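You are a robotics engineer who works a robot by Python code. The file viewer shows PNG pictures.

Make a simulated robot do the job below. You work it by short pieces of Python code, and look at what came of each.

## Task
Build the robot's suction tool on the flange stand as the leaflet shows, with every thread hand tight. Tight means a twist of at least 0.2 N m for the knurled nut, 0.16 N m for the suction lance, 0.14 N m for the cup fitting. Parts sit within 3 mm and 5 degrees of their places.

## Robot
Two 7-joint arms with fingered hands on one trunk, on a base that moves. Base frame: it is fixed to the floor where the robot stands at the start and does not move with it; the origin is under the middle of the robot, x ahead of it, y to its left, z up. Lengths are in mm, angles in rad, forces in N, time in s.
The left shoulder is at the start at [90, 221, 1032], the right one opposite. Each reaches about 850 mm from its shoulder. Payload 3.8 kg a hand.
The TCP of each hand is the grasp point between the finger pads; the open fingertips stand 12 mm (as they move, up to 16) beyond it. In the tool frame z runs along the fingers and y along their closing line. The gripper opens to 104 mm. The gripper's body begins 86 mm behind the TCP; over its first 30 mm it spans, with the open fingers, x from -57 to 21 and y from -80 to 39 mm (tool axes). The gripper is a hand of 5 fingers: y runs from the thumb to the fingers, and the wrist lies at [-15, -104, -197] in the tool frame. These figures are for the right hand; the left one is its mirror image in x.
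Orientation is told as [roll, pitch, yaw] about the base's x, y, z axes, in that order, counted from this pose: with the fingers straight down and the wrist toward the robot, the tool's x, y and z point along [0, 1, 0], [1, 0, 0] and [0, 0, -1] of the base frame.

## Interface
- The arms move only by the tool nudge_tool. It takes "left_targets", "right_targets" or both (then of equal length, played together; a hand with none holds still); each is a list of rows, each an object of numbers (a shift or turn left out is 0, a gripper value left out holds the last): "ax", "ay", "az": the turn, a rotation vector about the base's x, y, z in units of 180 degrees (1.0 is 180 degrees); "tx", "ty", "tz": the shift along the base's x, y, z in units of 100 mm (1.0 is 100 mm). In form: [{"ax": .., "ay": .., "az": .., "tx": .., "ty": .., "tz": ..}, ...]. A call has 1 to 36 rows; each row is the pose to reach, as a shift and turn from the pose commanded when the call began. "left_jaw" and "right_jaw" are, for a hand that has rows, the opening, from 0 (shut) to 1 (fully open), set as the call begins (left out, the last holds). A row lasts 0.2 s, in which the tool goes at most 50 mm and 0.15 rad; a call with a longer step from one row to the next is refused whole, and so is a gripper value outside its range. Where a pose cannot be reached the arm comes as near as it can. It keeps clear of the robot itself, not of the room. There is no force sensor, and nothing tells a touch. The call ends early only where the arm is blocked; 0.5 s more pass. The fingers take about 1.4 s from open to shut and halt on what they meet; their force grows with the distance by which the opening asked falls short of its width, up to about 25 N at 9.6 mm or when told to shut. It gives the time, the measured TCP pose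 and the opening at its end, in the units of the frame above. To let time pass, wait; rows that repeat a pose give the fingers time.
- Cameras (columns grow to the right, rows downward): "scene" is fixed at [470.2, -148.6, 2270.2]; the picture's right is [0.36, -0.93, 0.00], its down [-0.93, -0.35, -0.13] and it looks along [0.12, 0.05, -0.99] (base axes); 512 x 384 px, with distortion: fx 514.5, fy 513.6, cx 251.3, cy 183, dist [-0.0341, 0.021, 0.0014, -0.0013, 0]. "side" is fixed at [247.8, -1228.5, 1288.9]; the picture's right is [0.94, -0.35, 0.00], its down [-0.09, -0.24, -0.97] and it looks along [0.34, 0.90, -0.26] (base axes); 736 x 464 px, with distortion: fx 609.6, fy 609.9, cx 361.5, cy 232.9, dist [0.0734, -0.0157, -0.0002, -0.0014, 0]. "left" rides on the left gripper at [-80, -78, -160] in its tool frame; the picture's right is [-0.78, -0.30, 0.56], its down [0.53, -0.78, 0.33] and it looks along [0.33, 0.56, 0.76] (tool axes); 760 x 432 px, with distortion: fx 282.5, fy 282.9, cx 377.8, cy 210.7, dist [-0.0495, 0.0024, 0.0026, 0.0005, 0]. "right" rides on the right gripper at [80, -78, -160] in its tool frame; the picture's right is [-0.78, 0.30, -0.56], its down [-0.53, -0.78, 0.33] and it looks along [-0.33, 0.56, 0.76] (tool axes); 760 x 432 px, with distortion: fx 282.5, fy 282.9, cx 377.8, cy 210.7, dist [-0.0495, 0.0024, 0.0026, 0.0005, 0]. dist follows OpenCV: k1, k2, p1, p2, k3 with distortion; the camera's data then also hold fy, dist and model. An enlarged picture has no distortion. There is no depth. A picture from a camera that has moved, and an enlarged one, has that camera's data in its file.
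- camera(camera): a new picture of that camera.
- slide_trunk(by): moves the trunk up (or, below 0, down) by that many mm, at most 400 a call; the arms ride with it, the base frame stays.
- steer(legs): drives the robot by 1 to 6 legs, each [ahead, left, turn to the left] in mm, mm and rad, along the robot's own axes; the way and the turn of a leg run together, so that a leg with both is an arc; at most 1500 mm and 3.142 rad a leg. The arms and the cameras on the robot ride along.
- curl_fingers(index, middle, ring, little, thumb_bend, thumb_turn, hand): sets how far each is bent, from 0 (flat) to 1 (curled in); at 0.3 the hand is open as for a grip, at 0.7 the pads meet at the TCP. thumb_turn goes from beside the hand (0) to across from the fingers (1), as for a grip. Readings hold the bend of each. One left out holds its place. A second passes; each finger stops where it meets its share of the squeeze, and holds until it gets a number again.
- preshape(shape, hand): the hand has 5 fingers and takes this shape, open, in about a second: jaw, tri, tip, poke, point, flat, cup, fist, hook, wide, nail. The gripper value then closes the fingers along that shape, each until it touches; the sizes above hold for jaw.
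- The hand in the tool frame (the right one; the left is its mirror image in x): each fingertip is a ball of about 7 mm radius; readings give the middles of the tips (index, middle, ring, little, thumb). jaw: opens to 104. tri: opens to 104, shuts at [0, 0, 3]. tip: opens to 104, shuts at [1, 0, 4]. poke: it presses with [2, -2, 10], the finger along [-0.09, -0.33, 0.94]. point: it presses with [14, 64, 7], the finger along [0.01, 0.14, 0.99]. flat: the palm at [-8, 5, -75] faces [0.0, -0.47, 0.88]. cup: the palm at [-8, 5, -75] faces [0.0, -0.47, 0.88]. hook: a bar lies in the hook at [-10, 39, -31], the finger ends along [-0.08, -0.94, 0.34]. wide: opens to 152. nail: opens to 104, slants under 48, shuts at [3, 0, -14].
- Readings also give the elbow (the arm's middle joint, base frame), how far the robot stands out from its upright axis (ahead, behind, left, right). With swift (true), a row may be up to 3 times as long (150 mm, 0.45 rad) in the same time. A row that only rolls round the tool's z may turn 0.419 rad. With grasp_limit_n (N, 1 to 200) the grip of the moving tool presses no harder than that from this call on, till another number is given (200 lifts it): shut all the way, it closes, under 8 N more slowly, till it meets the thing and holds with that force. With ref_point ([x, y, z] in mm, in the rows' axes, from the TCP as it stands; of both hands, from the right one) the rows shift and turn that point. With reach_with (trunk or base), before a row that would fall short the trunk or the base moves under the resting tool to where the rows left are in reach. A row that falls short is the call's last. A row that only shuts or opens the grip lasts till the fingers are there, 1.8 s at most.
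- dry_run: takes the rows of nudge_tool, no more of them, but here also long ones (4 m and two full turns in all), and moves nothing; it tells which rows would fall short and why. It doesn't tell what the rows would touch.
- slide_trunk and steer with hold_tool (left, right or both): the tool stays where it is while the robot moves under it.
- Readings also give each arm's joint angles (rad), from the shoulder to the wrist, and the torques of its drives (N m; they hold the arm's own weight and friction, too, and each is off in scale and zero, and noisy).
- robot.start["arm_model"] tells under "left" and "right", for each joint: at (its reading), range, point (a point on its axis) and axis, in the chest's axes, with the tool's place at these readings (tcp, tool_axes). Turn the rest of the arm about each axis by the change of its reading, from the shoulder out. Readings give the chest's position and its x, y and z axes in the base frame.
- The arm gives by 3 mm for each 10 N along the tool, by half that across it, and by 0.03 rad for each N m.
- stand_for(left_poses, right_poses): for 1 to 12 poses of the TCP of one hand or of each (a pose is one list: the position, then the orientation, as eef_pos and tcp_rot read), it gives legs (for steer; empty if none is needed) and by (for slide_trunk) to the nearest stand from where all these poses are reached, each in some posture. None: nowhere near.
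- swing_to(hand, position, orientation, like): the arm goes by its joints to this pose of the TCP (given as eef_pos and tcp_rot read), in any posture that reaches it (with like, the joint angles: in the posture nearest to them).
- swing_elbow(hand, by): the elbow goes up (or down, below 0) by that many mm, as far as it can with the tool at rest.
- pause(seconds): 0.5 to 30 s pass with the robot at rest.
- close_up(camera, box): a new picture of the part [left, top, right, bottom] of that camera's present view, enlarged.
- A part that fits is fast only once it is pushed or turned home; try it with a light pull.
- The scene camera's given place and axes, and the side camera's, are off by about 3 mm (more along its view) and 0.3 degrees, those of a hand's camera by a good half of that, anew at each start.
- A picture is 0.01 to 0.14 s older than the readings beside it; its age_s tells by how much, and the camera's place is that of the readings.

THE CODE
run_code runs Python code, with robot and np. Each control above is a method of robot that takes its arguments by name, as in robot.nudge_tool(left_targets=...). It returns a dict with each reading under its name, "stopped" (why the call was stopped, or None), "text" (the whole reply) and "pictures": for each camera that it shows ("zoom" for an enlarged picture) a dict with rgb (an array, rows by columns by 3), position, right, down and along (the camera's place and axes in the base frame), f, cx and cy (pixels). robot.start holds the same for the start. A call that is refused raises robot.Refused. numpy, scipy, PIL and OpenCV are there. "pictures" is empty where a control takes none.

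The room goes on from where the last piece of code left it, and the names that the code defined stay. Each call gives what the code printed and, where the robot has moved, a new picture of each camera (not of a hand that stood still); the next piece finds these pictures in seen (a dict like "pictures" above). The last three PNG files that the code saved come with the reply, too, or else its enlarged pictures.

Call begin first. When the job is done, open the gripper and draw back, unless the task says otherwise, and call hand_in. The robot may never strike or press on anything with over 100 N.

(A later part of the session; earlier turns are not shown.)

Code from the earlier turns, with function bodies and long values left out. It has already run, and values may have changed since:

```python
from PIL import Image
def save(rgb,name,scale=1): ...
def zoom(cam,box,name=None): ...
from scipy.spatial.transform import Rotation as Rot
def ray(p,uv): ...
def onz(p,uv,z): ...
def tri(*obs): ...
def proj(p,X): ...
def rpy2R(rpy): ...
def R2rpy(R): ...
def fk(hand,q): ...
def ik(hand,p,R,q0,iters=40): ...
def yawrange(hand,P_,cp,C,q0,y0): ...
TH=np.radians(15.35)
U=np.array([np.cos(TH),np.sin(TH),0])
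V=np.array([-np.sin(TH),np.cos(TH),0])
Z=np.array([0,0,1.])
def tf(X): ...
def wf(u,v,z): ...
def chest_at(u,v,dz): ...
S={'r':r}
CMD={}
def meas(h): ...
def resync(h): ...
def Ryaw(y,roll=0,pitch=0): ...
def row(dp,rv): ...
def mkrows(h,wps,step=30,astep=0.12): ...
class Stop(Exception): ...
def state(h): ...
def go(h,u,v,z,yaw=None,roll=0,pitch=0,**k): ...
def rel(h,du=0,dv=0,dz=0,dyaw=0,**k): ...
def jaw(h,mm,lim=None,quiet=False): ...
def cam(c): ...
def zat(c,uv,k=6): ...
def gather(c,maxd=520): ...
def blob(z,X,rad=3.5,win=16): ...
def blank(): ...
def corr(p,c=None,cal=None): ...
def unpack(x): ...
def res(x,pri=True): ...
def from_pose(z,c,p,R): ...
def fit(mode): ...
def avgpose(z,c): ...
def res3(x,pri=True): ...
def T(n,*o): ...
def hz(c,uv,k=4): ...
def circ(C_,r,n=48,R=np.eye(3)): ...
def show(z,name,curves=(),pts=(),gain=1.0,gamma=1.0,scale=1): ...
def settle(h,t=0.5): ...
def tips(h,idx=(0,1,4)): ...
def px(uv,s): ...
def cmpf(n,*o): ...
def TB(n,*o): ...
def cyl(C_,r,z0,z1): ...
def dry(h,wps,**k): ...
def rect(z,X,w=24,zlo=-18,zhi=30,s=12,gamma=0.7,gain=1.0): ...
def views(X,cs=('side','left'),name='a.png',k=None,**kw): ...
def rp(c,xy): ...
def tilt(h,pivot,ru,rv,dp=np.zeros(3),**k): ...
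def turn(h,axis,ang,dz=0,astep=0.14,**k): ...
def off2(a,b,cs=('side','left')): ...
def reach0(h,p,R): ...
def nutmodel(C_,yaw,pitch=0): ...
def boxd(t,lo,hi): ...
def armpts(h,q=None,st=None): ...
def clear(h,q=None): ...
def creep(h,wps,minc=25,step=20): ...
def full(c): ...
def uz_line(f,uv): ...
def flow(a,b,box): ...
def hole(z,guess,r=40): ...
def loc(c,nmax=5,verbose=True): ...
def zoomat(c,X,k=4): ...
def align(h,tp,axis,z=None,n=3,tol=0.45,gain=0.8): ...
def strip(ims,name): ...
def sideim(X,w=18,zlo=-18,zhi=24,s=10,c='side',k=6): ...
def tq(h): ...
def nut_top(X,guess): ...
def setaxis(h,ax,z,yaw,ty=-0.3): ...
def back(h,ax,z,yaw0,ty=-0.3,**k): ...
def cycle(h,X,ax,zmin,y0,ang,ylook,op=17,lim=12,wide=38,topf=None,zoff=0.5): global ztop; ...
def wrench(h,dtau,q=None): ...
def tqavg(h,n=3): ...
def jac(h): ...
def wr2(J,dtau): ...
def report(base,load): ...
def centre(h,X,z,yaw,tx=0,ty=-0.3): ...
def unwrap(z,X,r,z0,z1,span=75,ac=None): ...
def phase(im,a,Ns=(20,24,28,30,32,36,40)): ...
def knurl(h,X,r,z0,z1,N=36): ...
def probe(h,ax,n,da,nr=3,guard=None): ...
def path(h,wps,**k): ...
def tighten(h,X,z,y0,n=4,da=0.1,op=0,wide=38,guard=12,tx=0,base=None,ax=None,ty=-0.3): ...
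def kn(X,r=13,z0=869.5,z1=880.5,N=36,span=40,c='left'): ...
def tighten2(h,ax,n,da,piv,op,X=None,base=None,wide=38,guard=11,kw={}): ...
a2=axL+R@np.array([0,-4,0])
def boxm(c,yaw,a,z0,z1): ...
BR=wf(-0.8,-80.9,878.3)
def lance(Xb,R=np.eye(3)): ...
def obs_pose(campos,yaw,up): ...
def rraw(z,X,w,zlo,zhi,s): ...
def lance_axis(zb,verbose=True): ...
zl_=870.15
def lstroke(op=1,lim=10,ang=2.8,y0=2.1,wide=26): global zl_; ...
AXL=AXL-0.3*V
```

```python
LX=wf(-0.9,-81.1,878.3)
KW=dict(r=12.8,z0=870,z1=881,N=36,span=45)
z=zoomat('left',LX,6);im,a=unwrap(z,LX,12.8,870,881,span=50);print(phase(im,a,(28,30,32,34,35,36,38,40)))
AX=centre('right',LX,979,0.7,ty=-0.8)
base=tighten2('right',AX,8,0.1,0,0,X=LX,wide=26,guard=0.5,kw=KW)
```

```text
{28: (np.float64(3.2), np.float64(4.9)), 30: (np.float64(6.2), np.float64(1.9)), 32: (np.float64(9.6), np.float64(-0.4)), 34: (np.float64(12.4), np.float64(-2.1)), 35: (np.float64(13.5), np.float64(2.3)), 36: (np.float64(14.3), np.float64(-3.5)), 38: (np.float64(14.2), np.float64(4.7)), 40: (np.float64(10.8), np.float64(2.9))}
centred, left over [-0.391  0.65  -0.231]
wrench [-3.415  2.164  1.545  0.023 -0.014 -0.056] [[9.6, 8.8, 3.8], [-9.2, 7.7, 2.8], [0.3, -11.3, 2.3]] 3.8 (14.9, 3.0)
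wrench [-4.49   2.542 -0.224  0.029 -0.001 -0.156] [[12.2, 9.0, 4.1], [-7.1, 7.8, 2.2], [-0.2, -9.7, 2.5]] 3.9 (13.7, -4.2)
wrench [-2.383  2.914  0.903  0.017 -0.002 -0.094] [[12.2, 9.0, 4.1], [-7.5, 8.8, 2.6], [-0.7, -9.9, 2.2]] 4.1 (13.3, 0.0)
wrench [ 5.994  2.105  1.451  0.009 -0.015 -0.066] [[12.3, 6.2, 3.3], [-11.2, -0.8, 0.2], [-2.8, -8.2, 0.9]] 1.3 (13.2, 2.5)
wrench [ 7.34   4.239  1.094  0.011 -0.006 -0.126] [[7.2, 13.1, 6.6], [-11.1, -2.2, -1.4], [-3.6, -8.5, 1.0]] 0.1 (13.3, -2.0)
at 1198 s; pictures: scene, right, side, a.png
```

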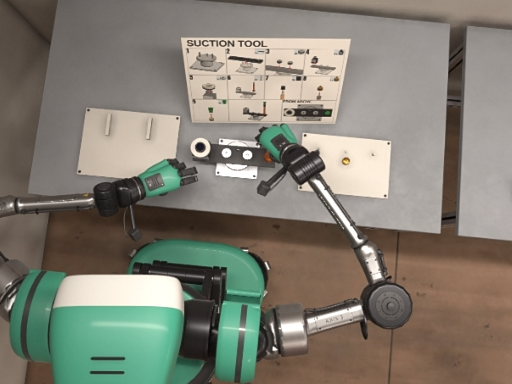

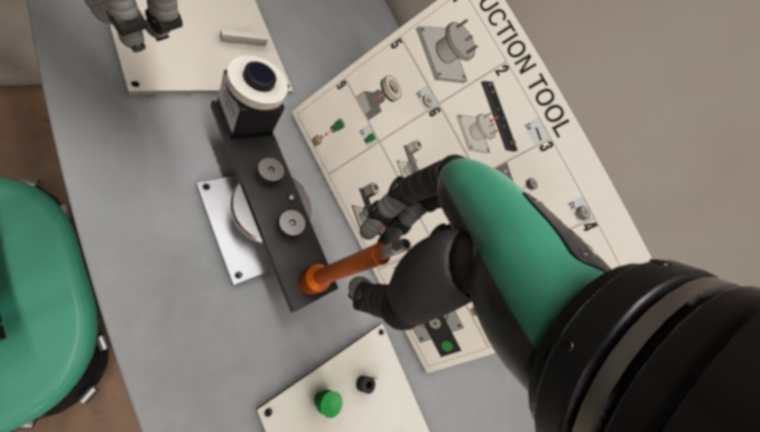

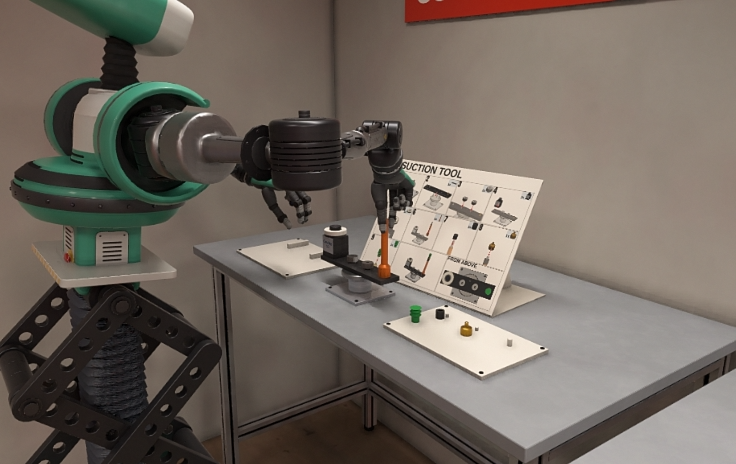

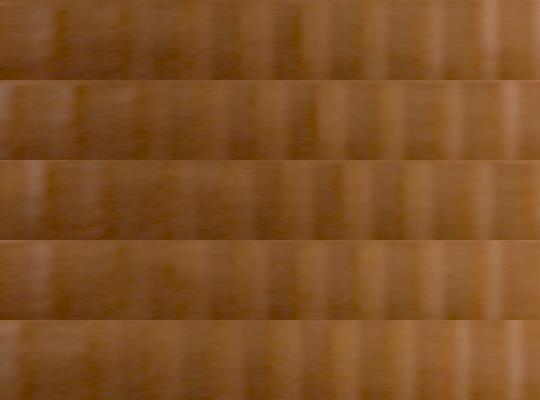

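```python
def tpose(G,yaw,th,back_=0,ty=-0.3):
    R=Ryaw(yaw)@Rot.from_euler('y',th).as_matrix()
    return np.array(G)-R@np.array([0,-ty,4.0])-back_*(Ryaw(yaw)@np.array([1,0,0])),R
G=LX.copy();G[2]=877.5
st=S['r'];C=np.array(st['chest axes']).T;cp=np.array(st['chest position']);q=np.array(st['right_joint angles']);print(q)
for yaw in (0.9,0.6,0.3,0,-0.3,-0.6):
    p,R=tpose(G,yaw,0.58);q,ok=ik('right',C.T@(p-cp),C.T@R,q);print(yaw,ok,q.round(2),clear('right',q))
wps=[(CMD['right'][0]+65*Z,CMD['right'][1]),(wf(-1,-150,1040),Ryaw(0.3)),tpose(G+60*Z,0.3,0.58,70),tpose(G+8*Z,0.3,0.58,50),tpose(G,0.3,0.58,0)]
dry('right',wps)
```

```text
[ 1.848  1.353 -1.74   2.049  1.604 -0.895 -0.012]
0.9 True [ 1.55  1.07 -1.77  1.4   2.46 -1.07 -0.75] sh [-435.  -71. 1172.] el [-272. -314. 1144.] wr [  30. -240. 1038.] {'upper': 305, 'elbow': 285, 'fore': 197, 'wrist': 182, 'hand': 30, 'cam': 228}
0.6 True [ 1.58  1.23 -1.82  1.63  2.39 -0.79 -0.49] sh [-435.  -71. 1172.] el [-312. -337. 1151.] wr [ -18. -242. 1038.] {'upper': 326, 'elbow': 306, 'fore': 197, 'wrist': 182, 'hand': 31, 'cam': 228}
0.3 True [ 1.65  1.36 -1.92  1.84  2.13 -0.51 -0.08] sh [-435.  -71. 1172.] el [-346. -351. 1158.] wr [ -65. -229. 1038.] {'upper': 347, 'elbow': 327, 'fore': 197, 'wrist': 182, 'hand': 30, 'cam': 228}
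0 True [ 1.78  1.43 -2.08  2.03  1.4  -0.35  0.82] sh [-435.  -71. 1172.] el [-368. -357. 1163.] wr [-106. -204. 1038.] {'upper': 362, 'elbow': 342, 'fore': 197, 'wrist': 182, 'hand': 30, 'cam': 228}
-0.3 True [ 1.7   1.46 -2.03  2.18  0.62 -0.53  1.75] sh [-435.  -71. 1172.] el [-376. -359. 1160.] wr [-137. -167. 1038.] {'upper': 362, 'elbow': 342, 'fore': 197, 'wrist': 182, 'hand': 30, 'cam': 228}
-0.6 True [ 1.64  1.4  -2.    2.29  0.36 -0.86  2.22] sh [-435.  -71. 1172.] el [-359. -354. 1156.] wr [-157. -123. 1038.] {'upper': 351, 'elbow': 331, 'fore': 197, 'wrist': 182, 'hand': 30, 'cam': 228}
every row is in reach
right fingertips at the last pose, as now bent (base frame): [[731.0, -80.0, 882.0], [739.0, -92.0, 873.0], [741.0, -145.0, 913.0], [747.0, -157.0, 913.0], [701.0, -108.0, 878.0]]
at 1198 s; pictures: scene, side
```

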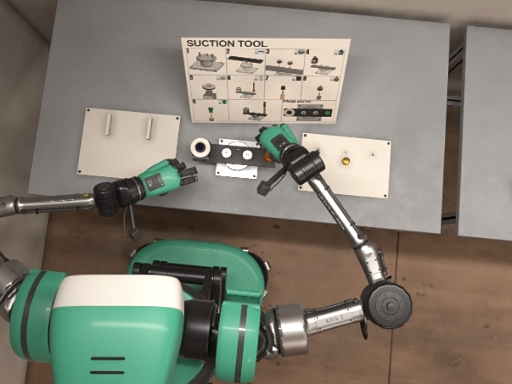

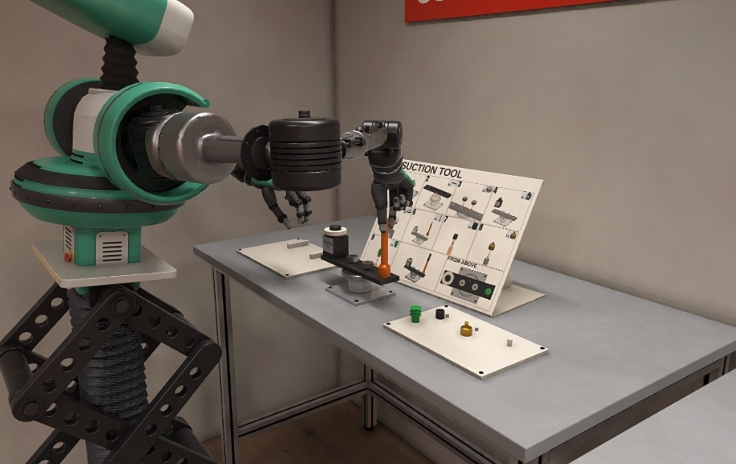

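```python
THL=0.58
path('right',[(CMD['right'][0]+65*Z,CMD['right'][1])],step=15)
path('right',[(wf(15,-160,1040),Ryaw(0.45)),tpose(G+60*Z,0.45,THL,70),tpose(G+10*Z,0.45,THL,45)],step=20,jaw=42/104)
print(S['r']['right_joint angles'],clear('right'))
hp=loc('right')
z=zoomat('side',G+50*Z-30*V,3.5);show(z,'a.png',scale=1.5,gamma=0.7)
z=zoomat('left',G+50*Z-30*V,2.5);show(z,'b.png',scale=1.5,gamma=0.7)
```

```text
right uvz [  -1.697  -82.806 1042.   ] yaw 0.703 err uvz [-0.123  1.57  -1.381] rot(mrad) [2. 3. 3.] w 28.6
right uvz [  18.97  -123.115  890.5  ] yaw 0.452 err uvz [-0.387  0.609 -0.346] rot(mrad) [-0. -2.  2.] w 42.6
[1.6, 1.293, -1.815, 1.595, 2.382, -0.766, -0.431] sh [-434.  -72. 1171.] el [-328. -344. 1155.] wr [ -23. -278. 1049.] {'upper': 336, 'elbow': 316, 'fore': 208, 'wrist': 193, 'hand': 42, 'cam': 239}
loc right ['sNR', 'sNL', 'lNR'] rms 0.02 tcp [  19.446 -122.365  891.326] vs cmd [0.089 1.359 0.48 ]
at 1203 s; pictures: scene, right, side, a.png, b.png
```

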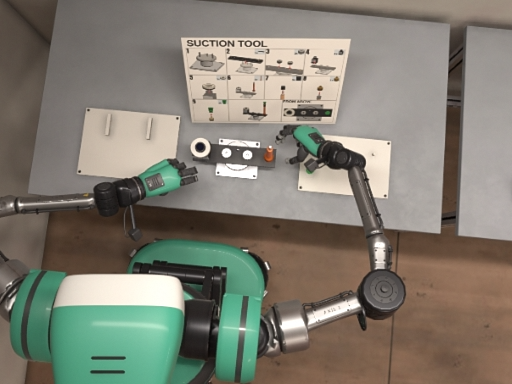

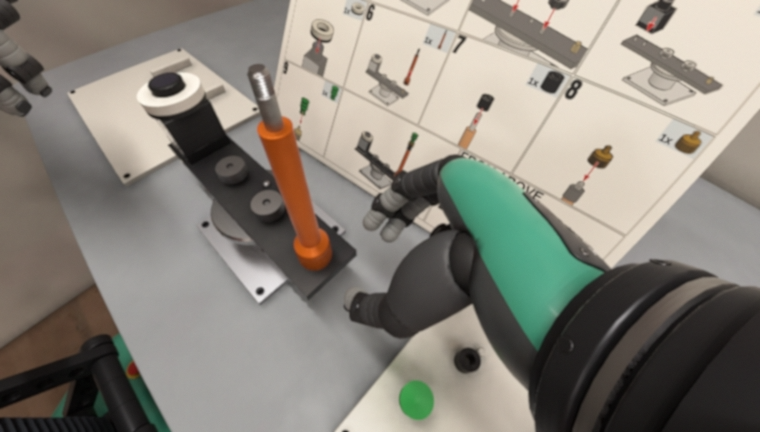

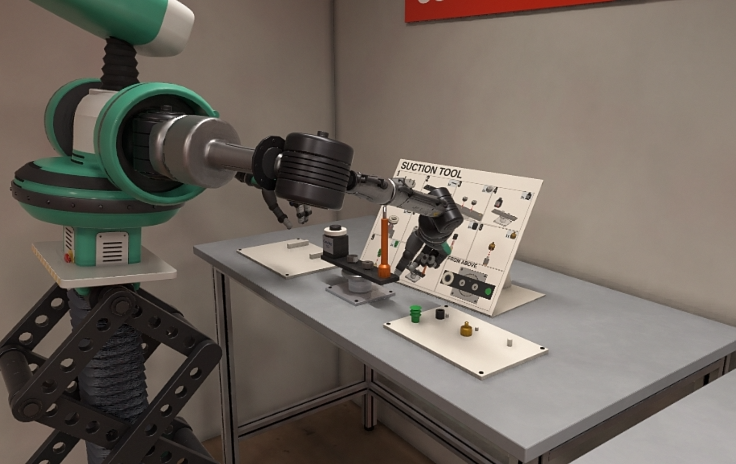

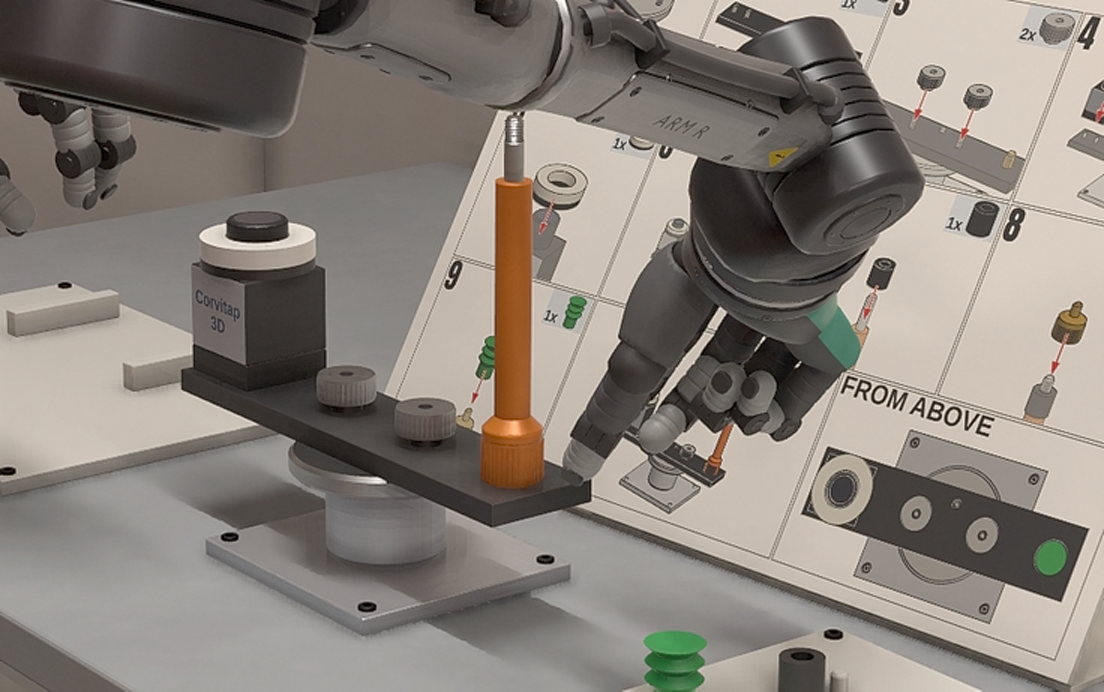

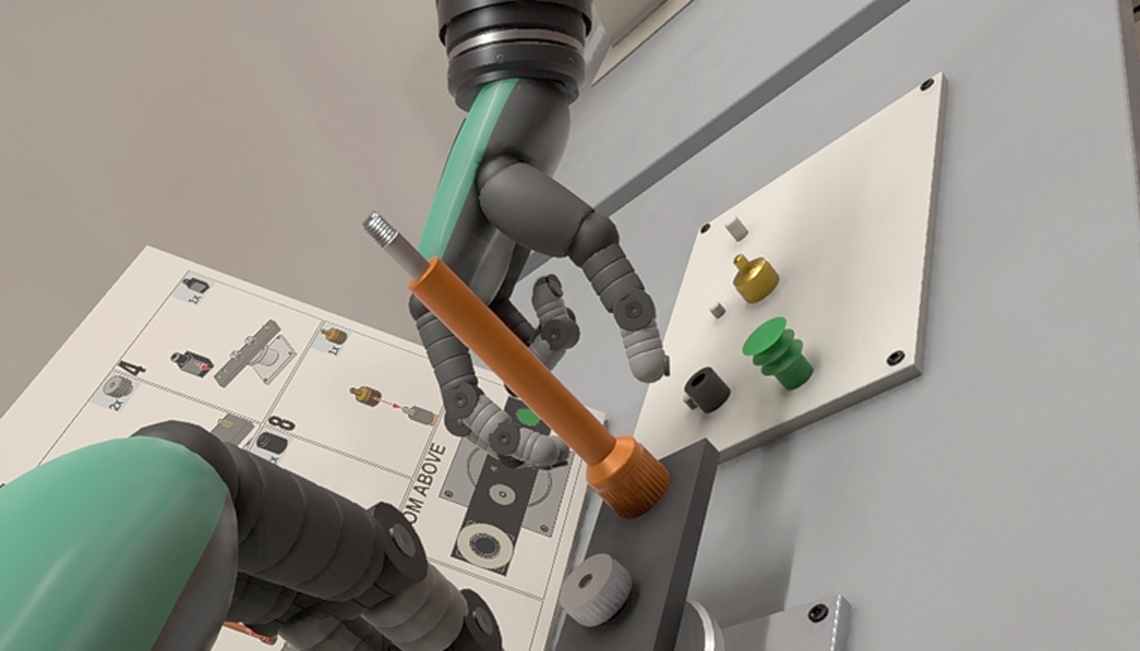

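```python
def tcentre(h,G,yaw,th,ty=-0.3):
    want=tpose(G,yaw,th,0,ty)[0]
    for i in range(3):
        hp=loc(h,verbose=False);d=want-hp[0]
        if np.linalg.norm(d)<0.6 or i==2: break
        p,R=CMD[h];path(h,[(p+0.8*d,R)],quiet=True)
    print('left over',np.array([d@U,d@V,d[2]]))
    return G+(CMD[h][0]-hp[0])*[1,1,0]
off=-1.3*V
path('right',[tpose(G+off+4*Z,0.45,THL,20),tpose(G+off+1*Z,0.45,THL,0)],step=8,hold=1)
AX=tcentre('right',G,0.45,THL)
print([tf(t) for t in tips('right')])
z=zoomat('side',G+40*Z-20*V,4.5);show(z,'a.png',scale=1.5,gamma=0.7)
z=zoomat('left',G+40*Z-20*V,3);show(z,'b.png',scale=1.5,gamma=0.7)
```

```text
right uvz [ -0.715 -83.387 881.4  ] yaw 0.450 err uvz [-0.499  1.117 -0.446] rot(mrad) [-0. -2.  0.] w 42.3
left over [-0.047 -0.638 -0.149]
[array([ 21.477, -62.654, 882.235]), array([ 27.098, -74.473, 874.294]), array([-26.79 , -94.227, 879.391])]
at 1205 s; pictures: scene, right, side, a.png, b.png
```

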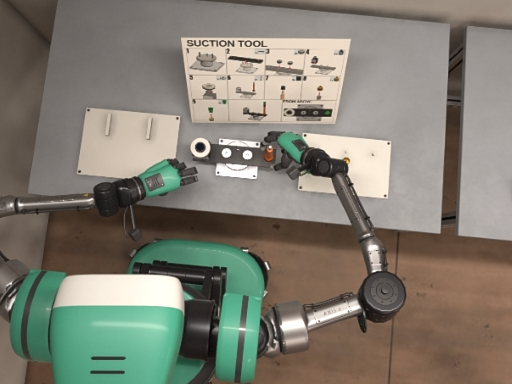

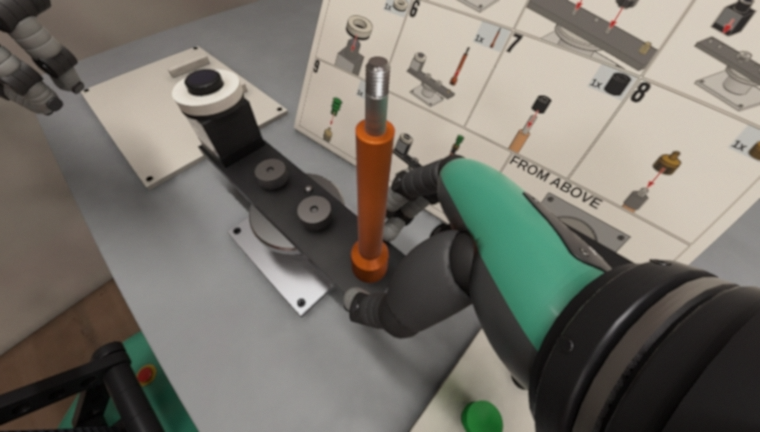

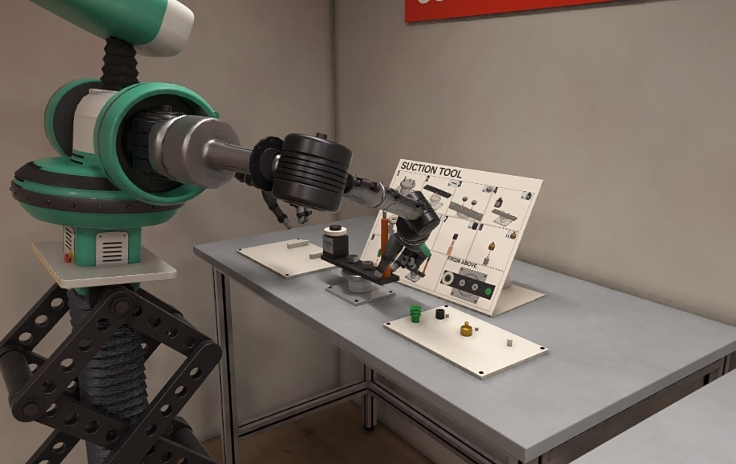

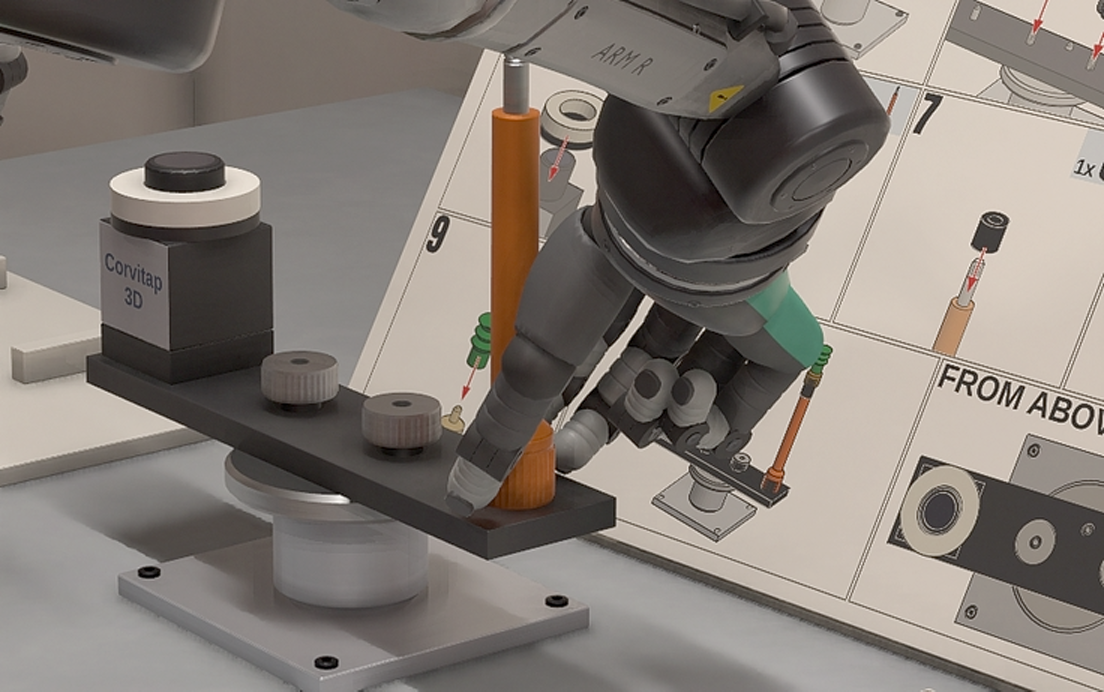

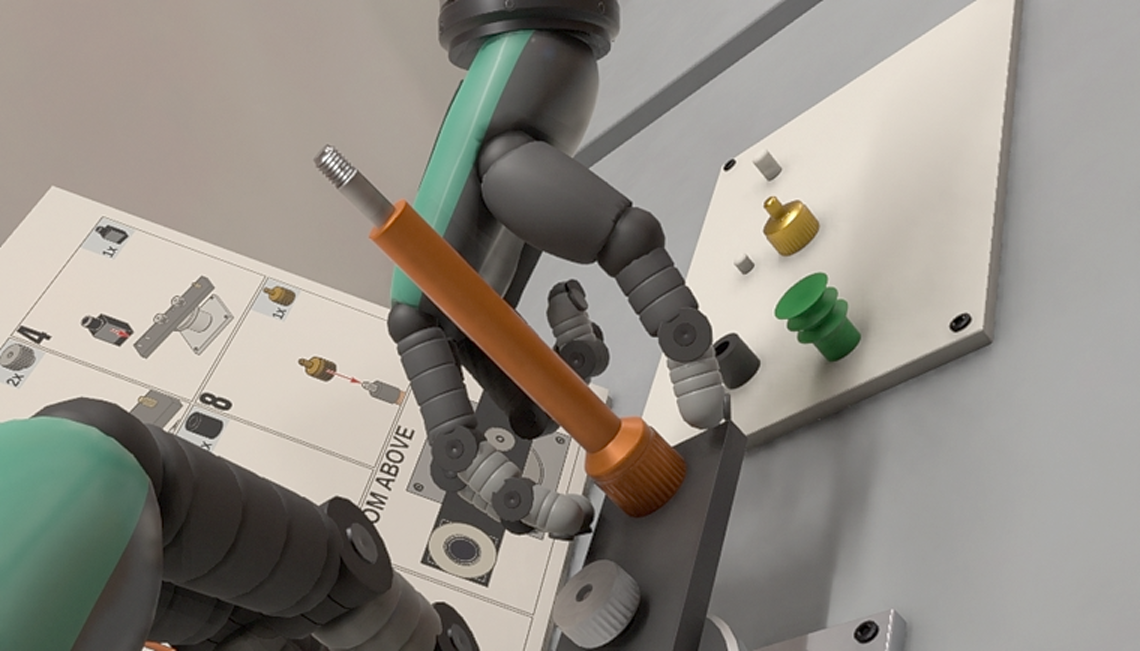

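```python
jaw('right',38,quiet=True)
G[2]=876.8
turn('right',AX,0.45,dz=-0.7)
AX=tcentre('right',G,0.9,THL)
print(S['r']['right_joint angles'])
loc('left',verbose=False);print(kn(LX,**KW)[0])
base=tighten2('right',AX,5,0.1,2,0,X=LX,wide=38,guard=11,kw=KW)
print(kn(LX,**KW)[0])
```

```text
right uvz [ -0.46  -82.835 880.5  ] yaw 0.901 err uvz [-0.202  0.972  0.701] rot(mrad) [5. 4. 1.] w 37.5
left over [ 0.708 -0.295 -1.531]
[1.557, 1.077, -1.78, 1.401, 2.475, -1.082, -0.756]
(np.float64(16.5), np.float64(1.8))
wrench [-0.863  1.344  2.216  0.039  0.003  0.074] [[8.6, 14.6, 3.9], [-6.9, 14.8, 4.1], [-0.9, -17.9, 1.8]] 17.1 (19.0, 1.9)
wrench [ 0.676  0.93  -0.426 -0.004  0.008 -0.141] [[8.3, 13.9, 4.1], [-9.5, 14.7, 3.6], [-3.2, -17.7, 2.1]] 17.3 (15.4, -1.3)
wrench [-2.113  1.697  1.858  0.015 -0.019 -0.154] [[9.0, 13.7, 4.2], [-9.7, 13.3, 3.3], [-1.9, -17.7, 2.3]] 17.0 (13.0, -4.1)
wrench [-1.357  2.663  0.735  0.019 -0.009 -0.175] [[8.1, 14.7, 4.1], [-9.7, 13.3, 3.3], [-1.9, -17.7, 2.3]] 17.7 (12.7, 2.4)
wrench [ 0.826 -2.717 -2.809 -0.007 -0.007 -0.338] [[8.0, 14.5, 2.8], [-9.7, 13.3, 3.3], [1.6, -17.9, 2.1]] 18.0 (8.4, -2.6)
(np.float64(15.6), np.float64(-2.5))
at 1233 s; pictures: scene, right, side, a.png
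```

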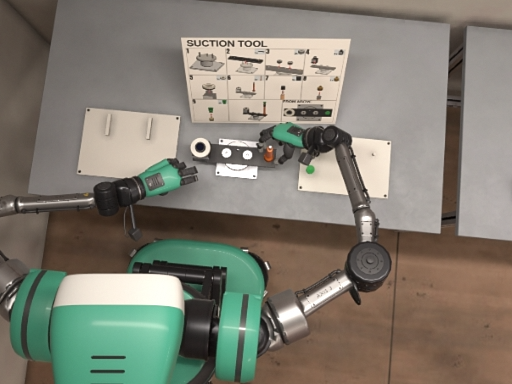

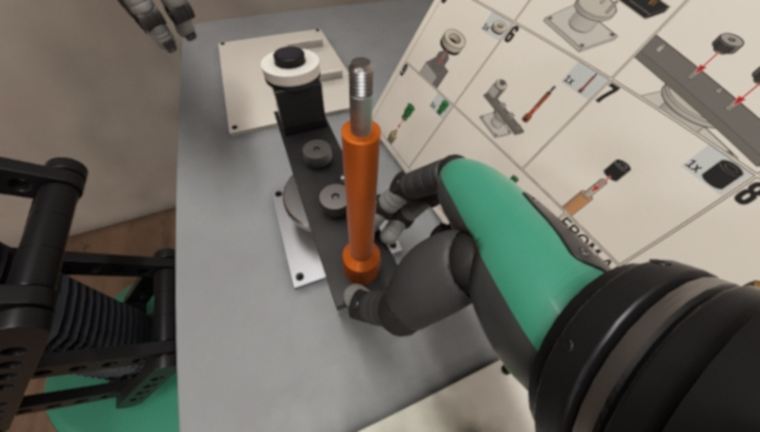

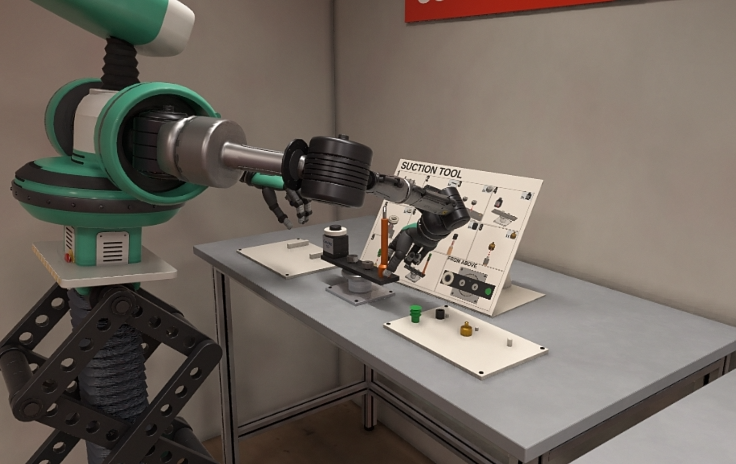

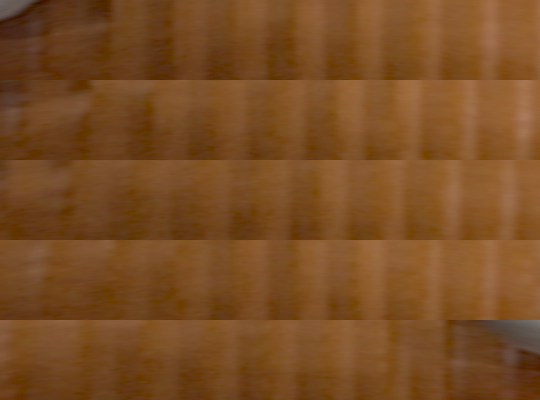

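```python
base=tighten2('right',AX,6,0.1,2,0,X=LX,wide=38,guard=11,kw=KW)
print(kn(LX,**KW)[0])
base=tighten2('right',AX,6,0.1,2,0,X=LX,base=base,wide=38,guard=11,kw=KW)
print(kn(LX,**KW)[0])
```

```text
wrench [-2.277 -0.826  2.991  0.019 -0.006  0.1  ] [[10.1, 13.8, 4.5], [-8.0, 14.2, 4.2], [-1.1, -17.1, 1.3]] 16.2 (17.5, -3.2)
wrench [-0.015  0.016  0.732  0.031 -0.004 -0.057] [[10.1, 13.8, 4.5], [-6.9, 16.6, 4.5], [-2.5, -18.1, 1.2]] 15.7 (14.3, 4.5)
wrench [-2.899  3.067  2.608  0.001 -0.003  0.077] [[10.1, 13.8, 4.5], [-6.1, 14.2, 3.8], [-1.3, -18.1, 2.4]] 14.4 (12.8, -2.3)
wrench [-2.976  3.878  1.094  0.011  0.004 -0.034] [[11.0, 14.4, 3.9], [-7.9, 14.0, 3.7], [-1.9, -17.2, 1.5]] 15.1 (14.5, -2.2)
wrench [-0.492  3.217 -1.751  0.016  0.003 -0.194] [[9.8, 13.8, 3.9], [-7.9, 14.0, 3.7], [-3.5, -17.0, 2.3]] 15.0 (13.4, -0.9)
wrench [-3.781  5.303 -4.259 -0.01   0.002 -0.38 ] [[8.8, 14.8, 4.1], [-7.9, 14.0, 3.7], [-3.5, -17.0, 2.3]] 15.6 (12.5, 4.1)
(np.float64(18.9), np.float64(3.3))
wrench [ 0.352 -1.131  1.774  0.006 -0.008  0.033] [[8.0, 13.9, 3.3], [-9.4, 13.8, 2.9], [-1.5, -18.9, 1.5]] 18.6 (18.1, 2.0)
wrench [ 0.687  1.041  1.681  0.017 -0.003 -0.013] [[7.5, 14.4, 4.5], [-9.5, 16.0, 3.2], [-2.3, -17.6, 2.0]] 18.1 (14.2, 1.8)
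wrench [ 2.606  0.065  0.553  0.011  0.004 -0.094] [[7.5, 14.4, 4.5], [-9.5, 16.0, 3.2], [-3.9, -18.0, 1.4]] 17.5 (13.2, 1.8)
wrench [ 1.323  0.024  0.011 -0.01  -0.005 -0.321] [[8.5, 12.5, 2.6], [-9.3, 15.2, 4.6], [-4.0, -18.3, 0.7]] 16.9 (11.4, 2.5)
wrench [ 1.816  0.197 -1.525  0.011  0.006 -0.316] [[11.6, 11.7, 4.4], [-9.4, 14.9, 3.7], [-3.1, -17.9, 1.4]] 16.4 (10.1, 2.0)
wrench [ 0.237 -7.833 -4.642 -0.006  0.004 -0.356] [[12.8, 11.0, 3.0], [-8.9, 13.6, 3.3], [5.2, -17.6, 1.9]] 15.5 (14.2, 3.6)
(np.float64(15.6), np.float64(0.8))
at 1271 s; pictures: scene, right, side, a.png
```

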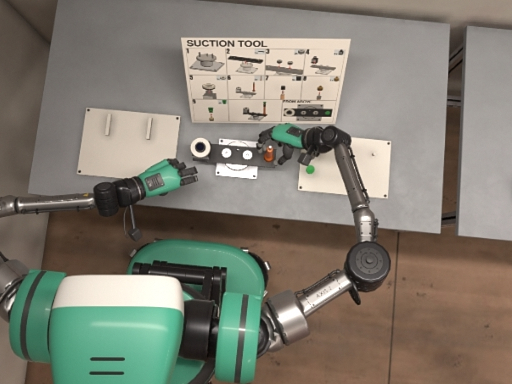

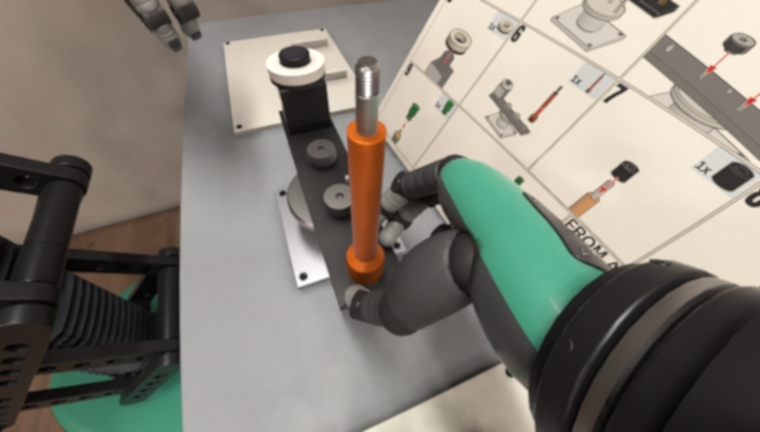

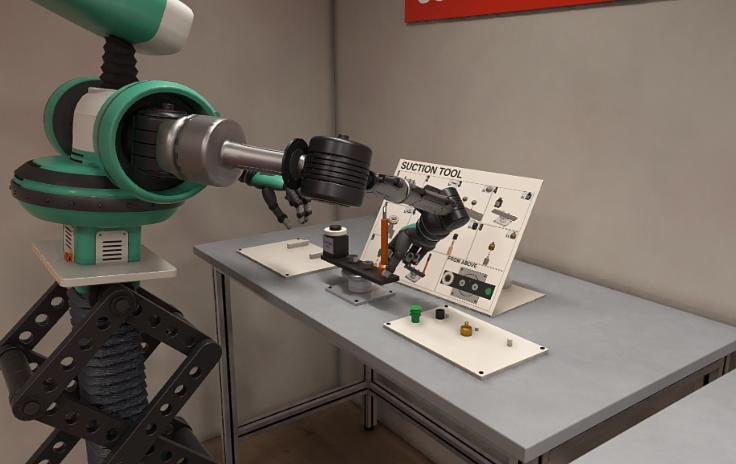

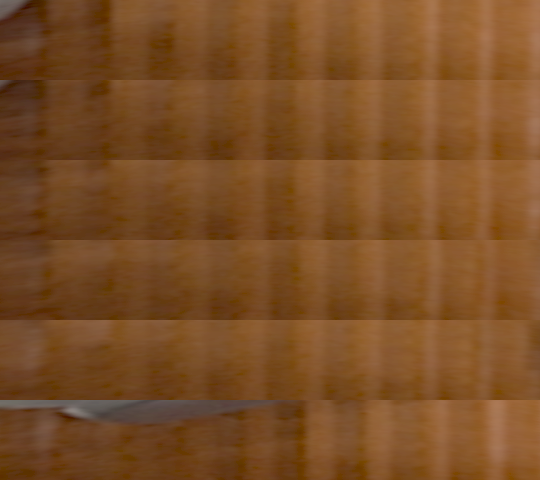

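```python
def knf(X,**kw):
    loc('left',verbose=False);r,im=kn(X,**kw);return (float(r[0]),float(r[1])),im
def tstroke(h,ax,n,da,piv,op=0,lim=200,wide=38,guard=11,X=None,kw={},dz=0):
    p,R=CMD[h];a2=ax+R@np.array([0,-piv,0]);ims=[]
    jaw(h,op,lim=lim,quiet=True);k=0
    for i in range(n):
        turn(h,a2,-da,quiet=True,astep=0.1,dz=dz);k+=1
        ph,im=knf(X,**kw);ims.append(im)
        print(k,ph,[S['r'][h+'_fingertips'][j] for j in(0,1,4)],S['r'][h+'_grip_width'],tq(h)[4:])
        if S['r'][h+'_grip_width']<guard: break
    jaw(h,wide,quiet=True);turn(h,a2,k*da,dz=-k*dz,quiet=True)
    ph,im=knf(X,**kw);ims.append(im);print('after',ph)
    Image.fromarray((255*(np.vstack(ims)/255.)**0.5).astype(np.uint8)).save('a.png')
KW=dict(r=12.8,z0=870,z1=881,N=36,span=30)
AX=tcentre('right',G,0.9,THL)
print(knf(LX,**KW)[0])
tstroke('right',AX,7,0.08,3.5,X=LX,kw=KW)
```

```text
left over [-0.236  0.663 -1.511]
(12.7, -5.0)
1 (14.4, 5.0) [[11.2, 14.3, 4.0], [-8.2, 16.5, 2.4], [-1.0, -17.2, 1.4]] 16.1 [-0.56 -0.04 -0.21]
2 (11.1, -4.9) [[9.0, 14.8, 4.1], [-9.2, 16.9, 3.4], [-2.3, -16.0, 1.7]] 16.4 [-0.8   0.32 -0.17]
3 (10.3, -4.8) [[8.5, 13.7, 4.0], [-9.2, 17.5, 4.2], [-3.1, -15.8, 2.2]] 17.1 [-1.12  0.48 -0.17]
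4 (9.2, -5.0) [[8.5, 13.7, 4.0], [-8.8, 17.9, 3.6], [-4.6, -15.8, 1.6]] 17.0 [-0.99  0.72 -0.15]
5 (9.1, -4.9) [[10.3, 14.8, 3.9], [-7.8, 18.4, 4.2], [-2.2, -16.6, 1.6]] 16.3 [-0.99  0.47 -0.13]
6 (6.7, -4.9) [[7.7, 12.0, 4.1], [-7.2, 16.9, 3.6], [4.9, -15.4, 2.6]] 17.1 [-1.12  0.51 -0.09]
FELL SHORT right uvz [ -2.194 -75.929 881.2  ] yaw 0.356 err uvz [-0.478 11.759  4.18 ] rot(mrad) [ 8. -7. 16.] w 13.3 []
Traceback (most recent call last):
  File "code148", line 17, in <module>
    tstroke('right',AX,7,0.08,3.5,X=LX,kw=KW)
    ~~~~~~~^^^^^^^^^^^^^^^^^^^^^^^^^^^^^^^^^^
  File "code148", line 7, in tstroke
    turn(h,a2,-da,quiet=True,astep=0.1,dz=dz);k+=1
    ~~~~^^^^^^^^^^^^^^^^^^^^^^^^^^^^^^^^^^^^^
  File "code37", line 10, in turn
    return path(h,wp,astep=astep+0.001,**k)
  File "code86", line 7, in path
    print('FELL SHORT',state(h),[l for l in r['text'].split('\n') if 'short' in l]);resync(h);raise Stop('short')
                                                                                              ^^^^^^^^^^^^^^^^^^^
Stop: short
at 1278 s; pictures: scene, right, side, 2648_zoom.png, 2649_zoom.png, 2650_zoom.png
```

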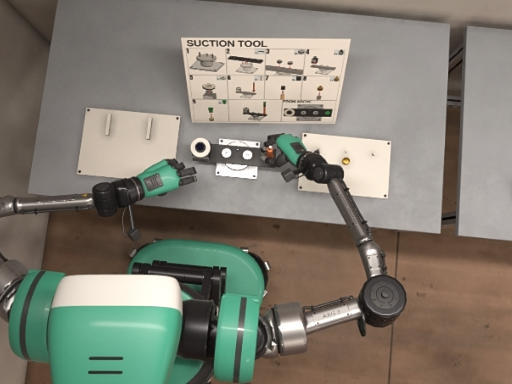

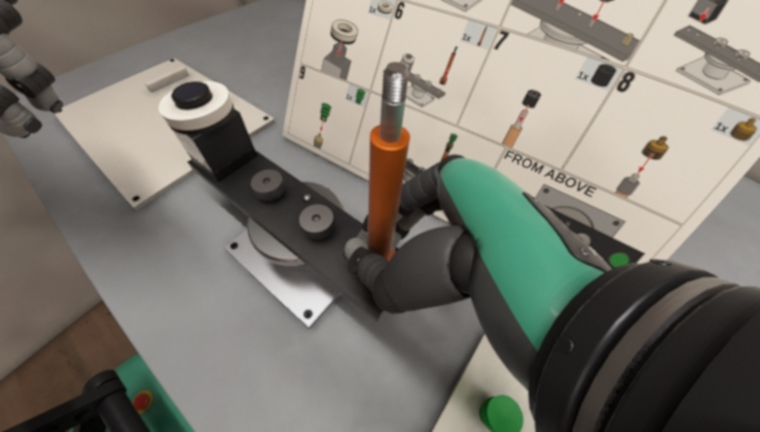

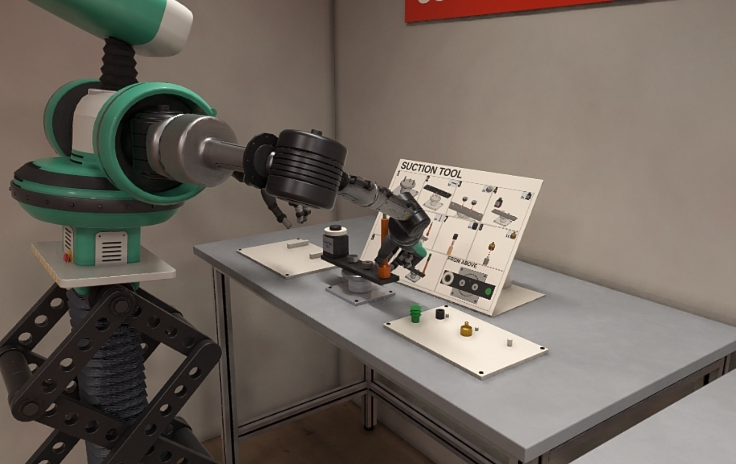

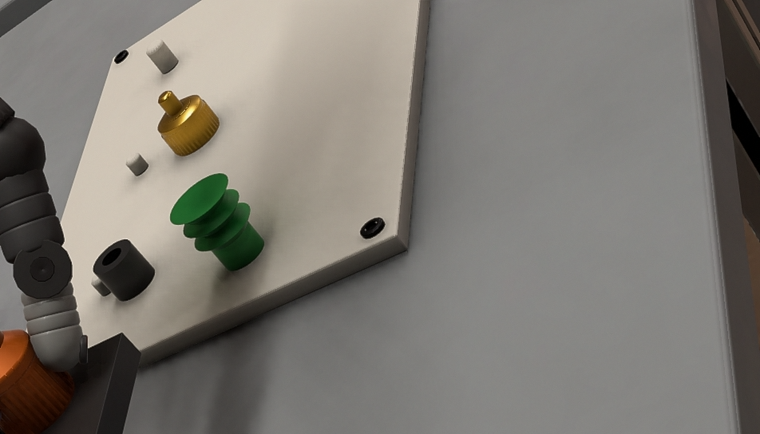

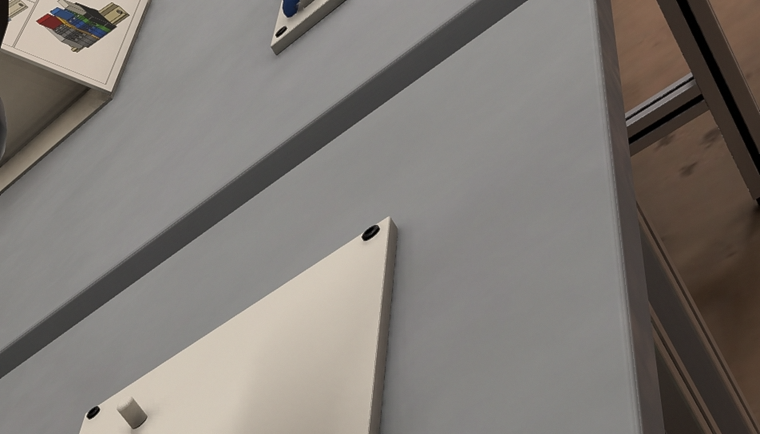

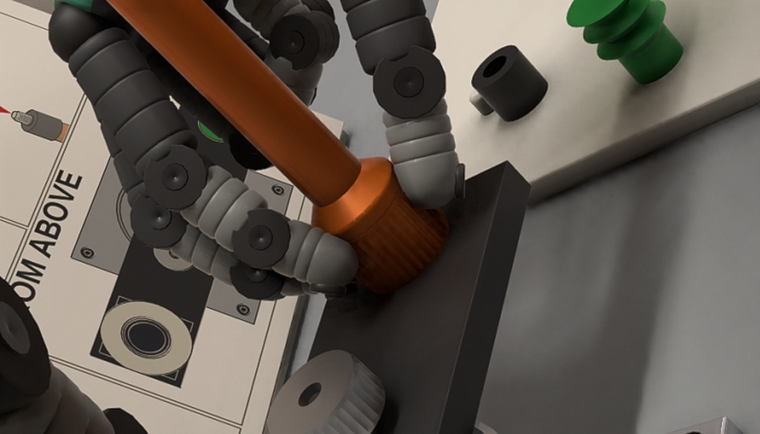

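```python
jaw('right',40)
S['r']=robot.pause(seconds=0.8);resync('right');print(state('right'))
print(knf(LX,**KW)[0])
loc('left',verbose=False);o,s,zz=lance_axis(864.5)
hp=loc('right')
z=zoomat('left',G+40*Z-20*V,3);show(z,'b.png',scale=1.5,gamma=0.7)
```

```text
right uvz [ -1.088 -85.877 878.8  ] yaw 0.343 err uvz [ 1.106 -9.948 -2.4  ] rot(mrad) [ -3.   8. -13.] w 43.2 [[9.9, 27.8, 4.2], [-9.6, 29.9, 3.7], [-24.9, -7.4, -56.2], [-37.0, -7.3, -63.8], [-0.1, -27.9, 3.1]]
right uvz [ -0.729 -86.079 878.9  ] yaw 0.342 err uvz [0. 0. 0.] rot(mrad) [0. 0. 0.] w 41.3
(7.8, -4.8)
Traceback (most recent call last):
  File "code149", line 4, in <module>
    loc('left',verbose=False);o,s,zz=lance_axis(864.5)
                                     ~~~~~~~~~~^^^^^^^
  File "code133", line 20, in lance_axis
    yb=np.median([ys[m[:,i]].min()+tn*np.sqrt(12.6**2-(xs[i]-p[1])**2) for i in np.where(cols)[0]]);zz.append(zb+yb)
                  ~~~~~~~~~~~~~~^^
ValueError: zero-size array to reduction operation minimum which has no identity
at 1280 s; pictures: scene, right, side, 2666_zoom.png, 2667_zoom.png, 2668_zoom.png
```

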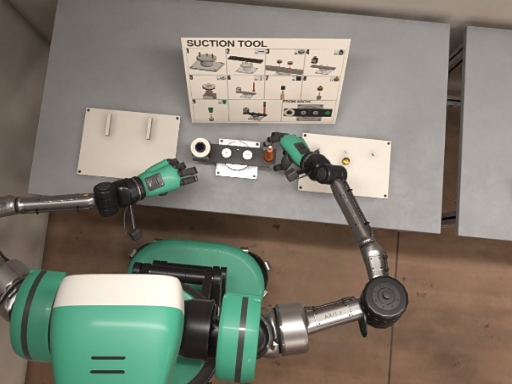

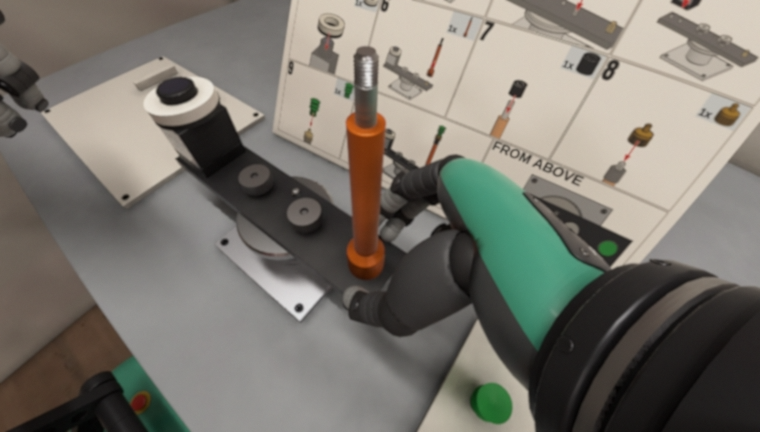

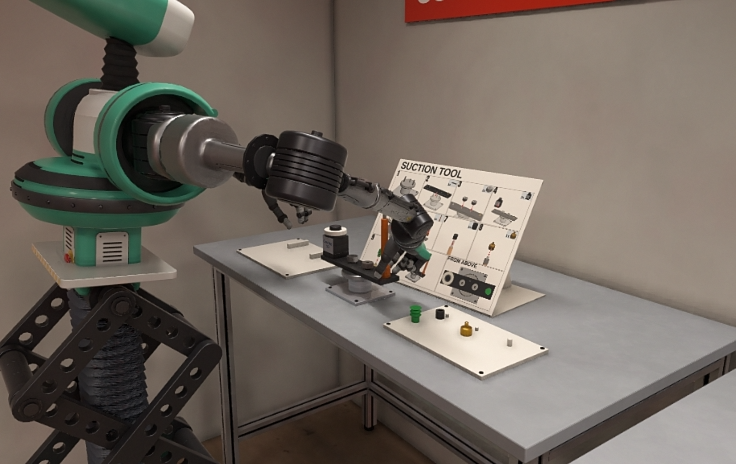

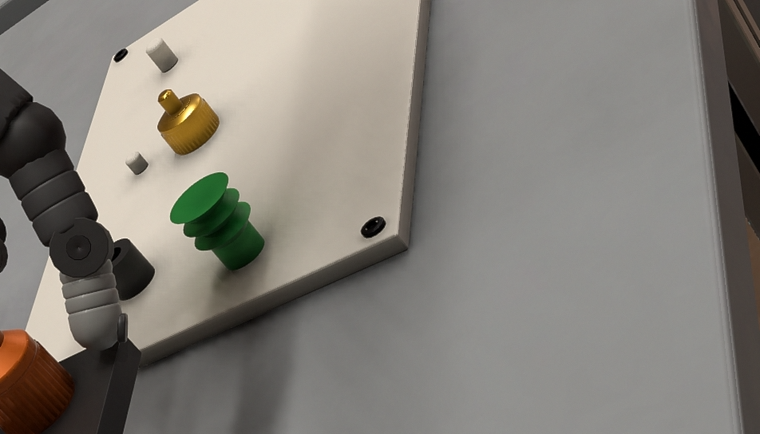

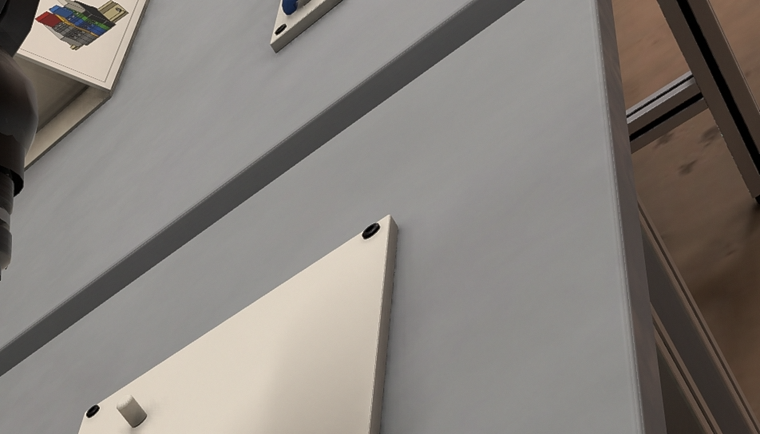

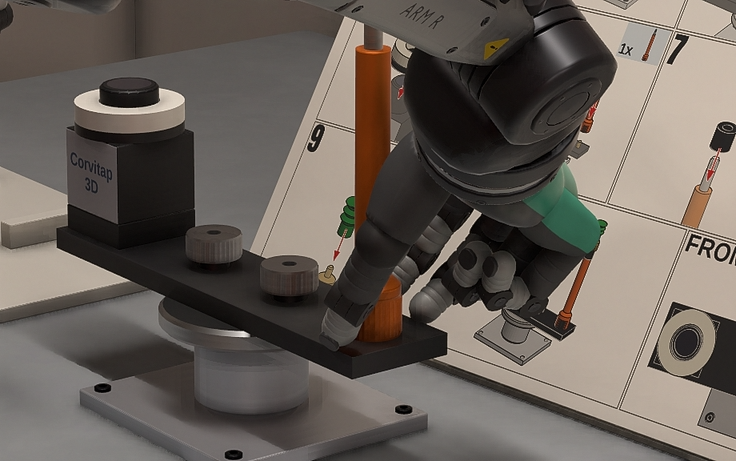

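```python
def run_meas(h,a2,n,da,closed,op=0,lim=200,wide=38,guard=12,nr=4):
    turn(h,a2,0.1,quiet=True);turn(h,a2,-0.1,quiet=True)
    if closed: jaw(h,op,lim=lim,quiet=True)
    out=[];k=0
    try:
        for i in range(n):
            k+=1;turn(h,a2,-da,quiet=True,astep=0.1)
            ft=[S['r'][h+'_fingertips'][j] for j in(0,1,4)]
            out.append(dict(t=tqavg(h,nr),J=jac(h),ft=ft,w=S['r'][h+'_grip_width'],err=meas(h)[0]-CMD[h][0],q=np.array(S['r'][h+'_joint angles'])))
            if closed and (out[-1]['w']<guard or np.linalg.norm(out[-1]['err'])>6 or ft[2][0]>3): break
    except Stop:
        jaw(h,wide,quiet=True);S['r']=robot.pause(seconds=0.8);resync(h);raise
    if closed: jaw(h,wide,quiet=True)
    turn(h,a2,k*da,quiet=True)
    return out
G[2]=876.0
p0,R0=tpose(G-1.0*V,0.9,THL)
path('right',[tpose(G-1.0*V,0.6,THL),(p0,R0)],jaw=38/104)
AX=tcentre('right',G,0.9,THL)
a2=AX+CMD['right'][1]@np.array([0,-1.5,0])
DB=[];DL=[]
print(knf(LX,**KW)[0])
for rep in range(2):
    DB.append(run_meas('right',a2,5,0.09,False))
    DL.append(run_meas('right',a2,5,0.09,True))
    print('knurl',knf(LX,**KW)[0])
    for b,l in zip(DB[-1],DL[-1]): print((l['t']-b['t']).round(2),wr2(l['J'],l['t']-b['t']).round(2),(l['err']-b['err']).round(1),l['ft'],l['w'])
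```

```text
right uvz [ -1.943 -82.946 881.   ] yaw 1.316 err uvz [-2.573  0.751  1.654] rot(mrad) [ 888.  607. 1406.] w 32.7
FELL SHORT right uvz [ -1.943 -82.946 881.   ] yaw 1.316 err uvz [-2.573  0.751  1.654] rot(mrad) [ 888.  607. 1406.] w 32.7 ['right hand out of reach, approached as far as the arm can: row 10 (row 10: joint 6 at its end (1 is at the shoulder); short by 3.0 mm and 0.14 rad)']
Traceback (most recent call last):
  File "code150", line 18, in <module>
    path('right',[tpose(G-1.0*V,0.6,THL),(p0,R0)],jaw=38/104)
    ~~~~^^^^^^^^^^^^^^^^^^^^^^^^^^^^^^^^^^^^^^^^^^^^^^^^^^^^^
  File "code86", line 7, in path
    print('FELL SHORT',state(h),[l for l in r['text'].split('\n') if 'short' in l]);resync(h);raise Stop('short')
                                                                                              ^^^^^^^^^^^^^^^^^^^
Stop: short
at 1283 s; pictures: scene, right, side
```

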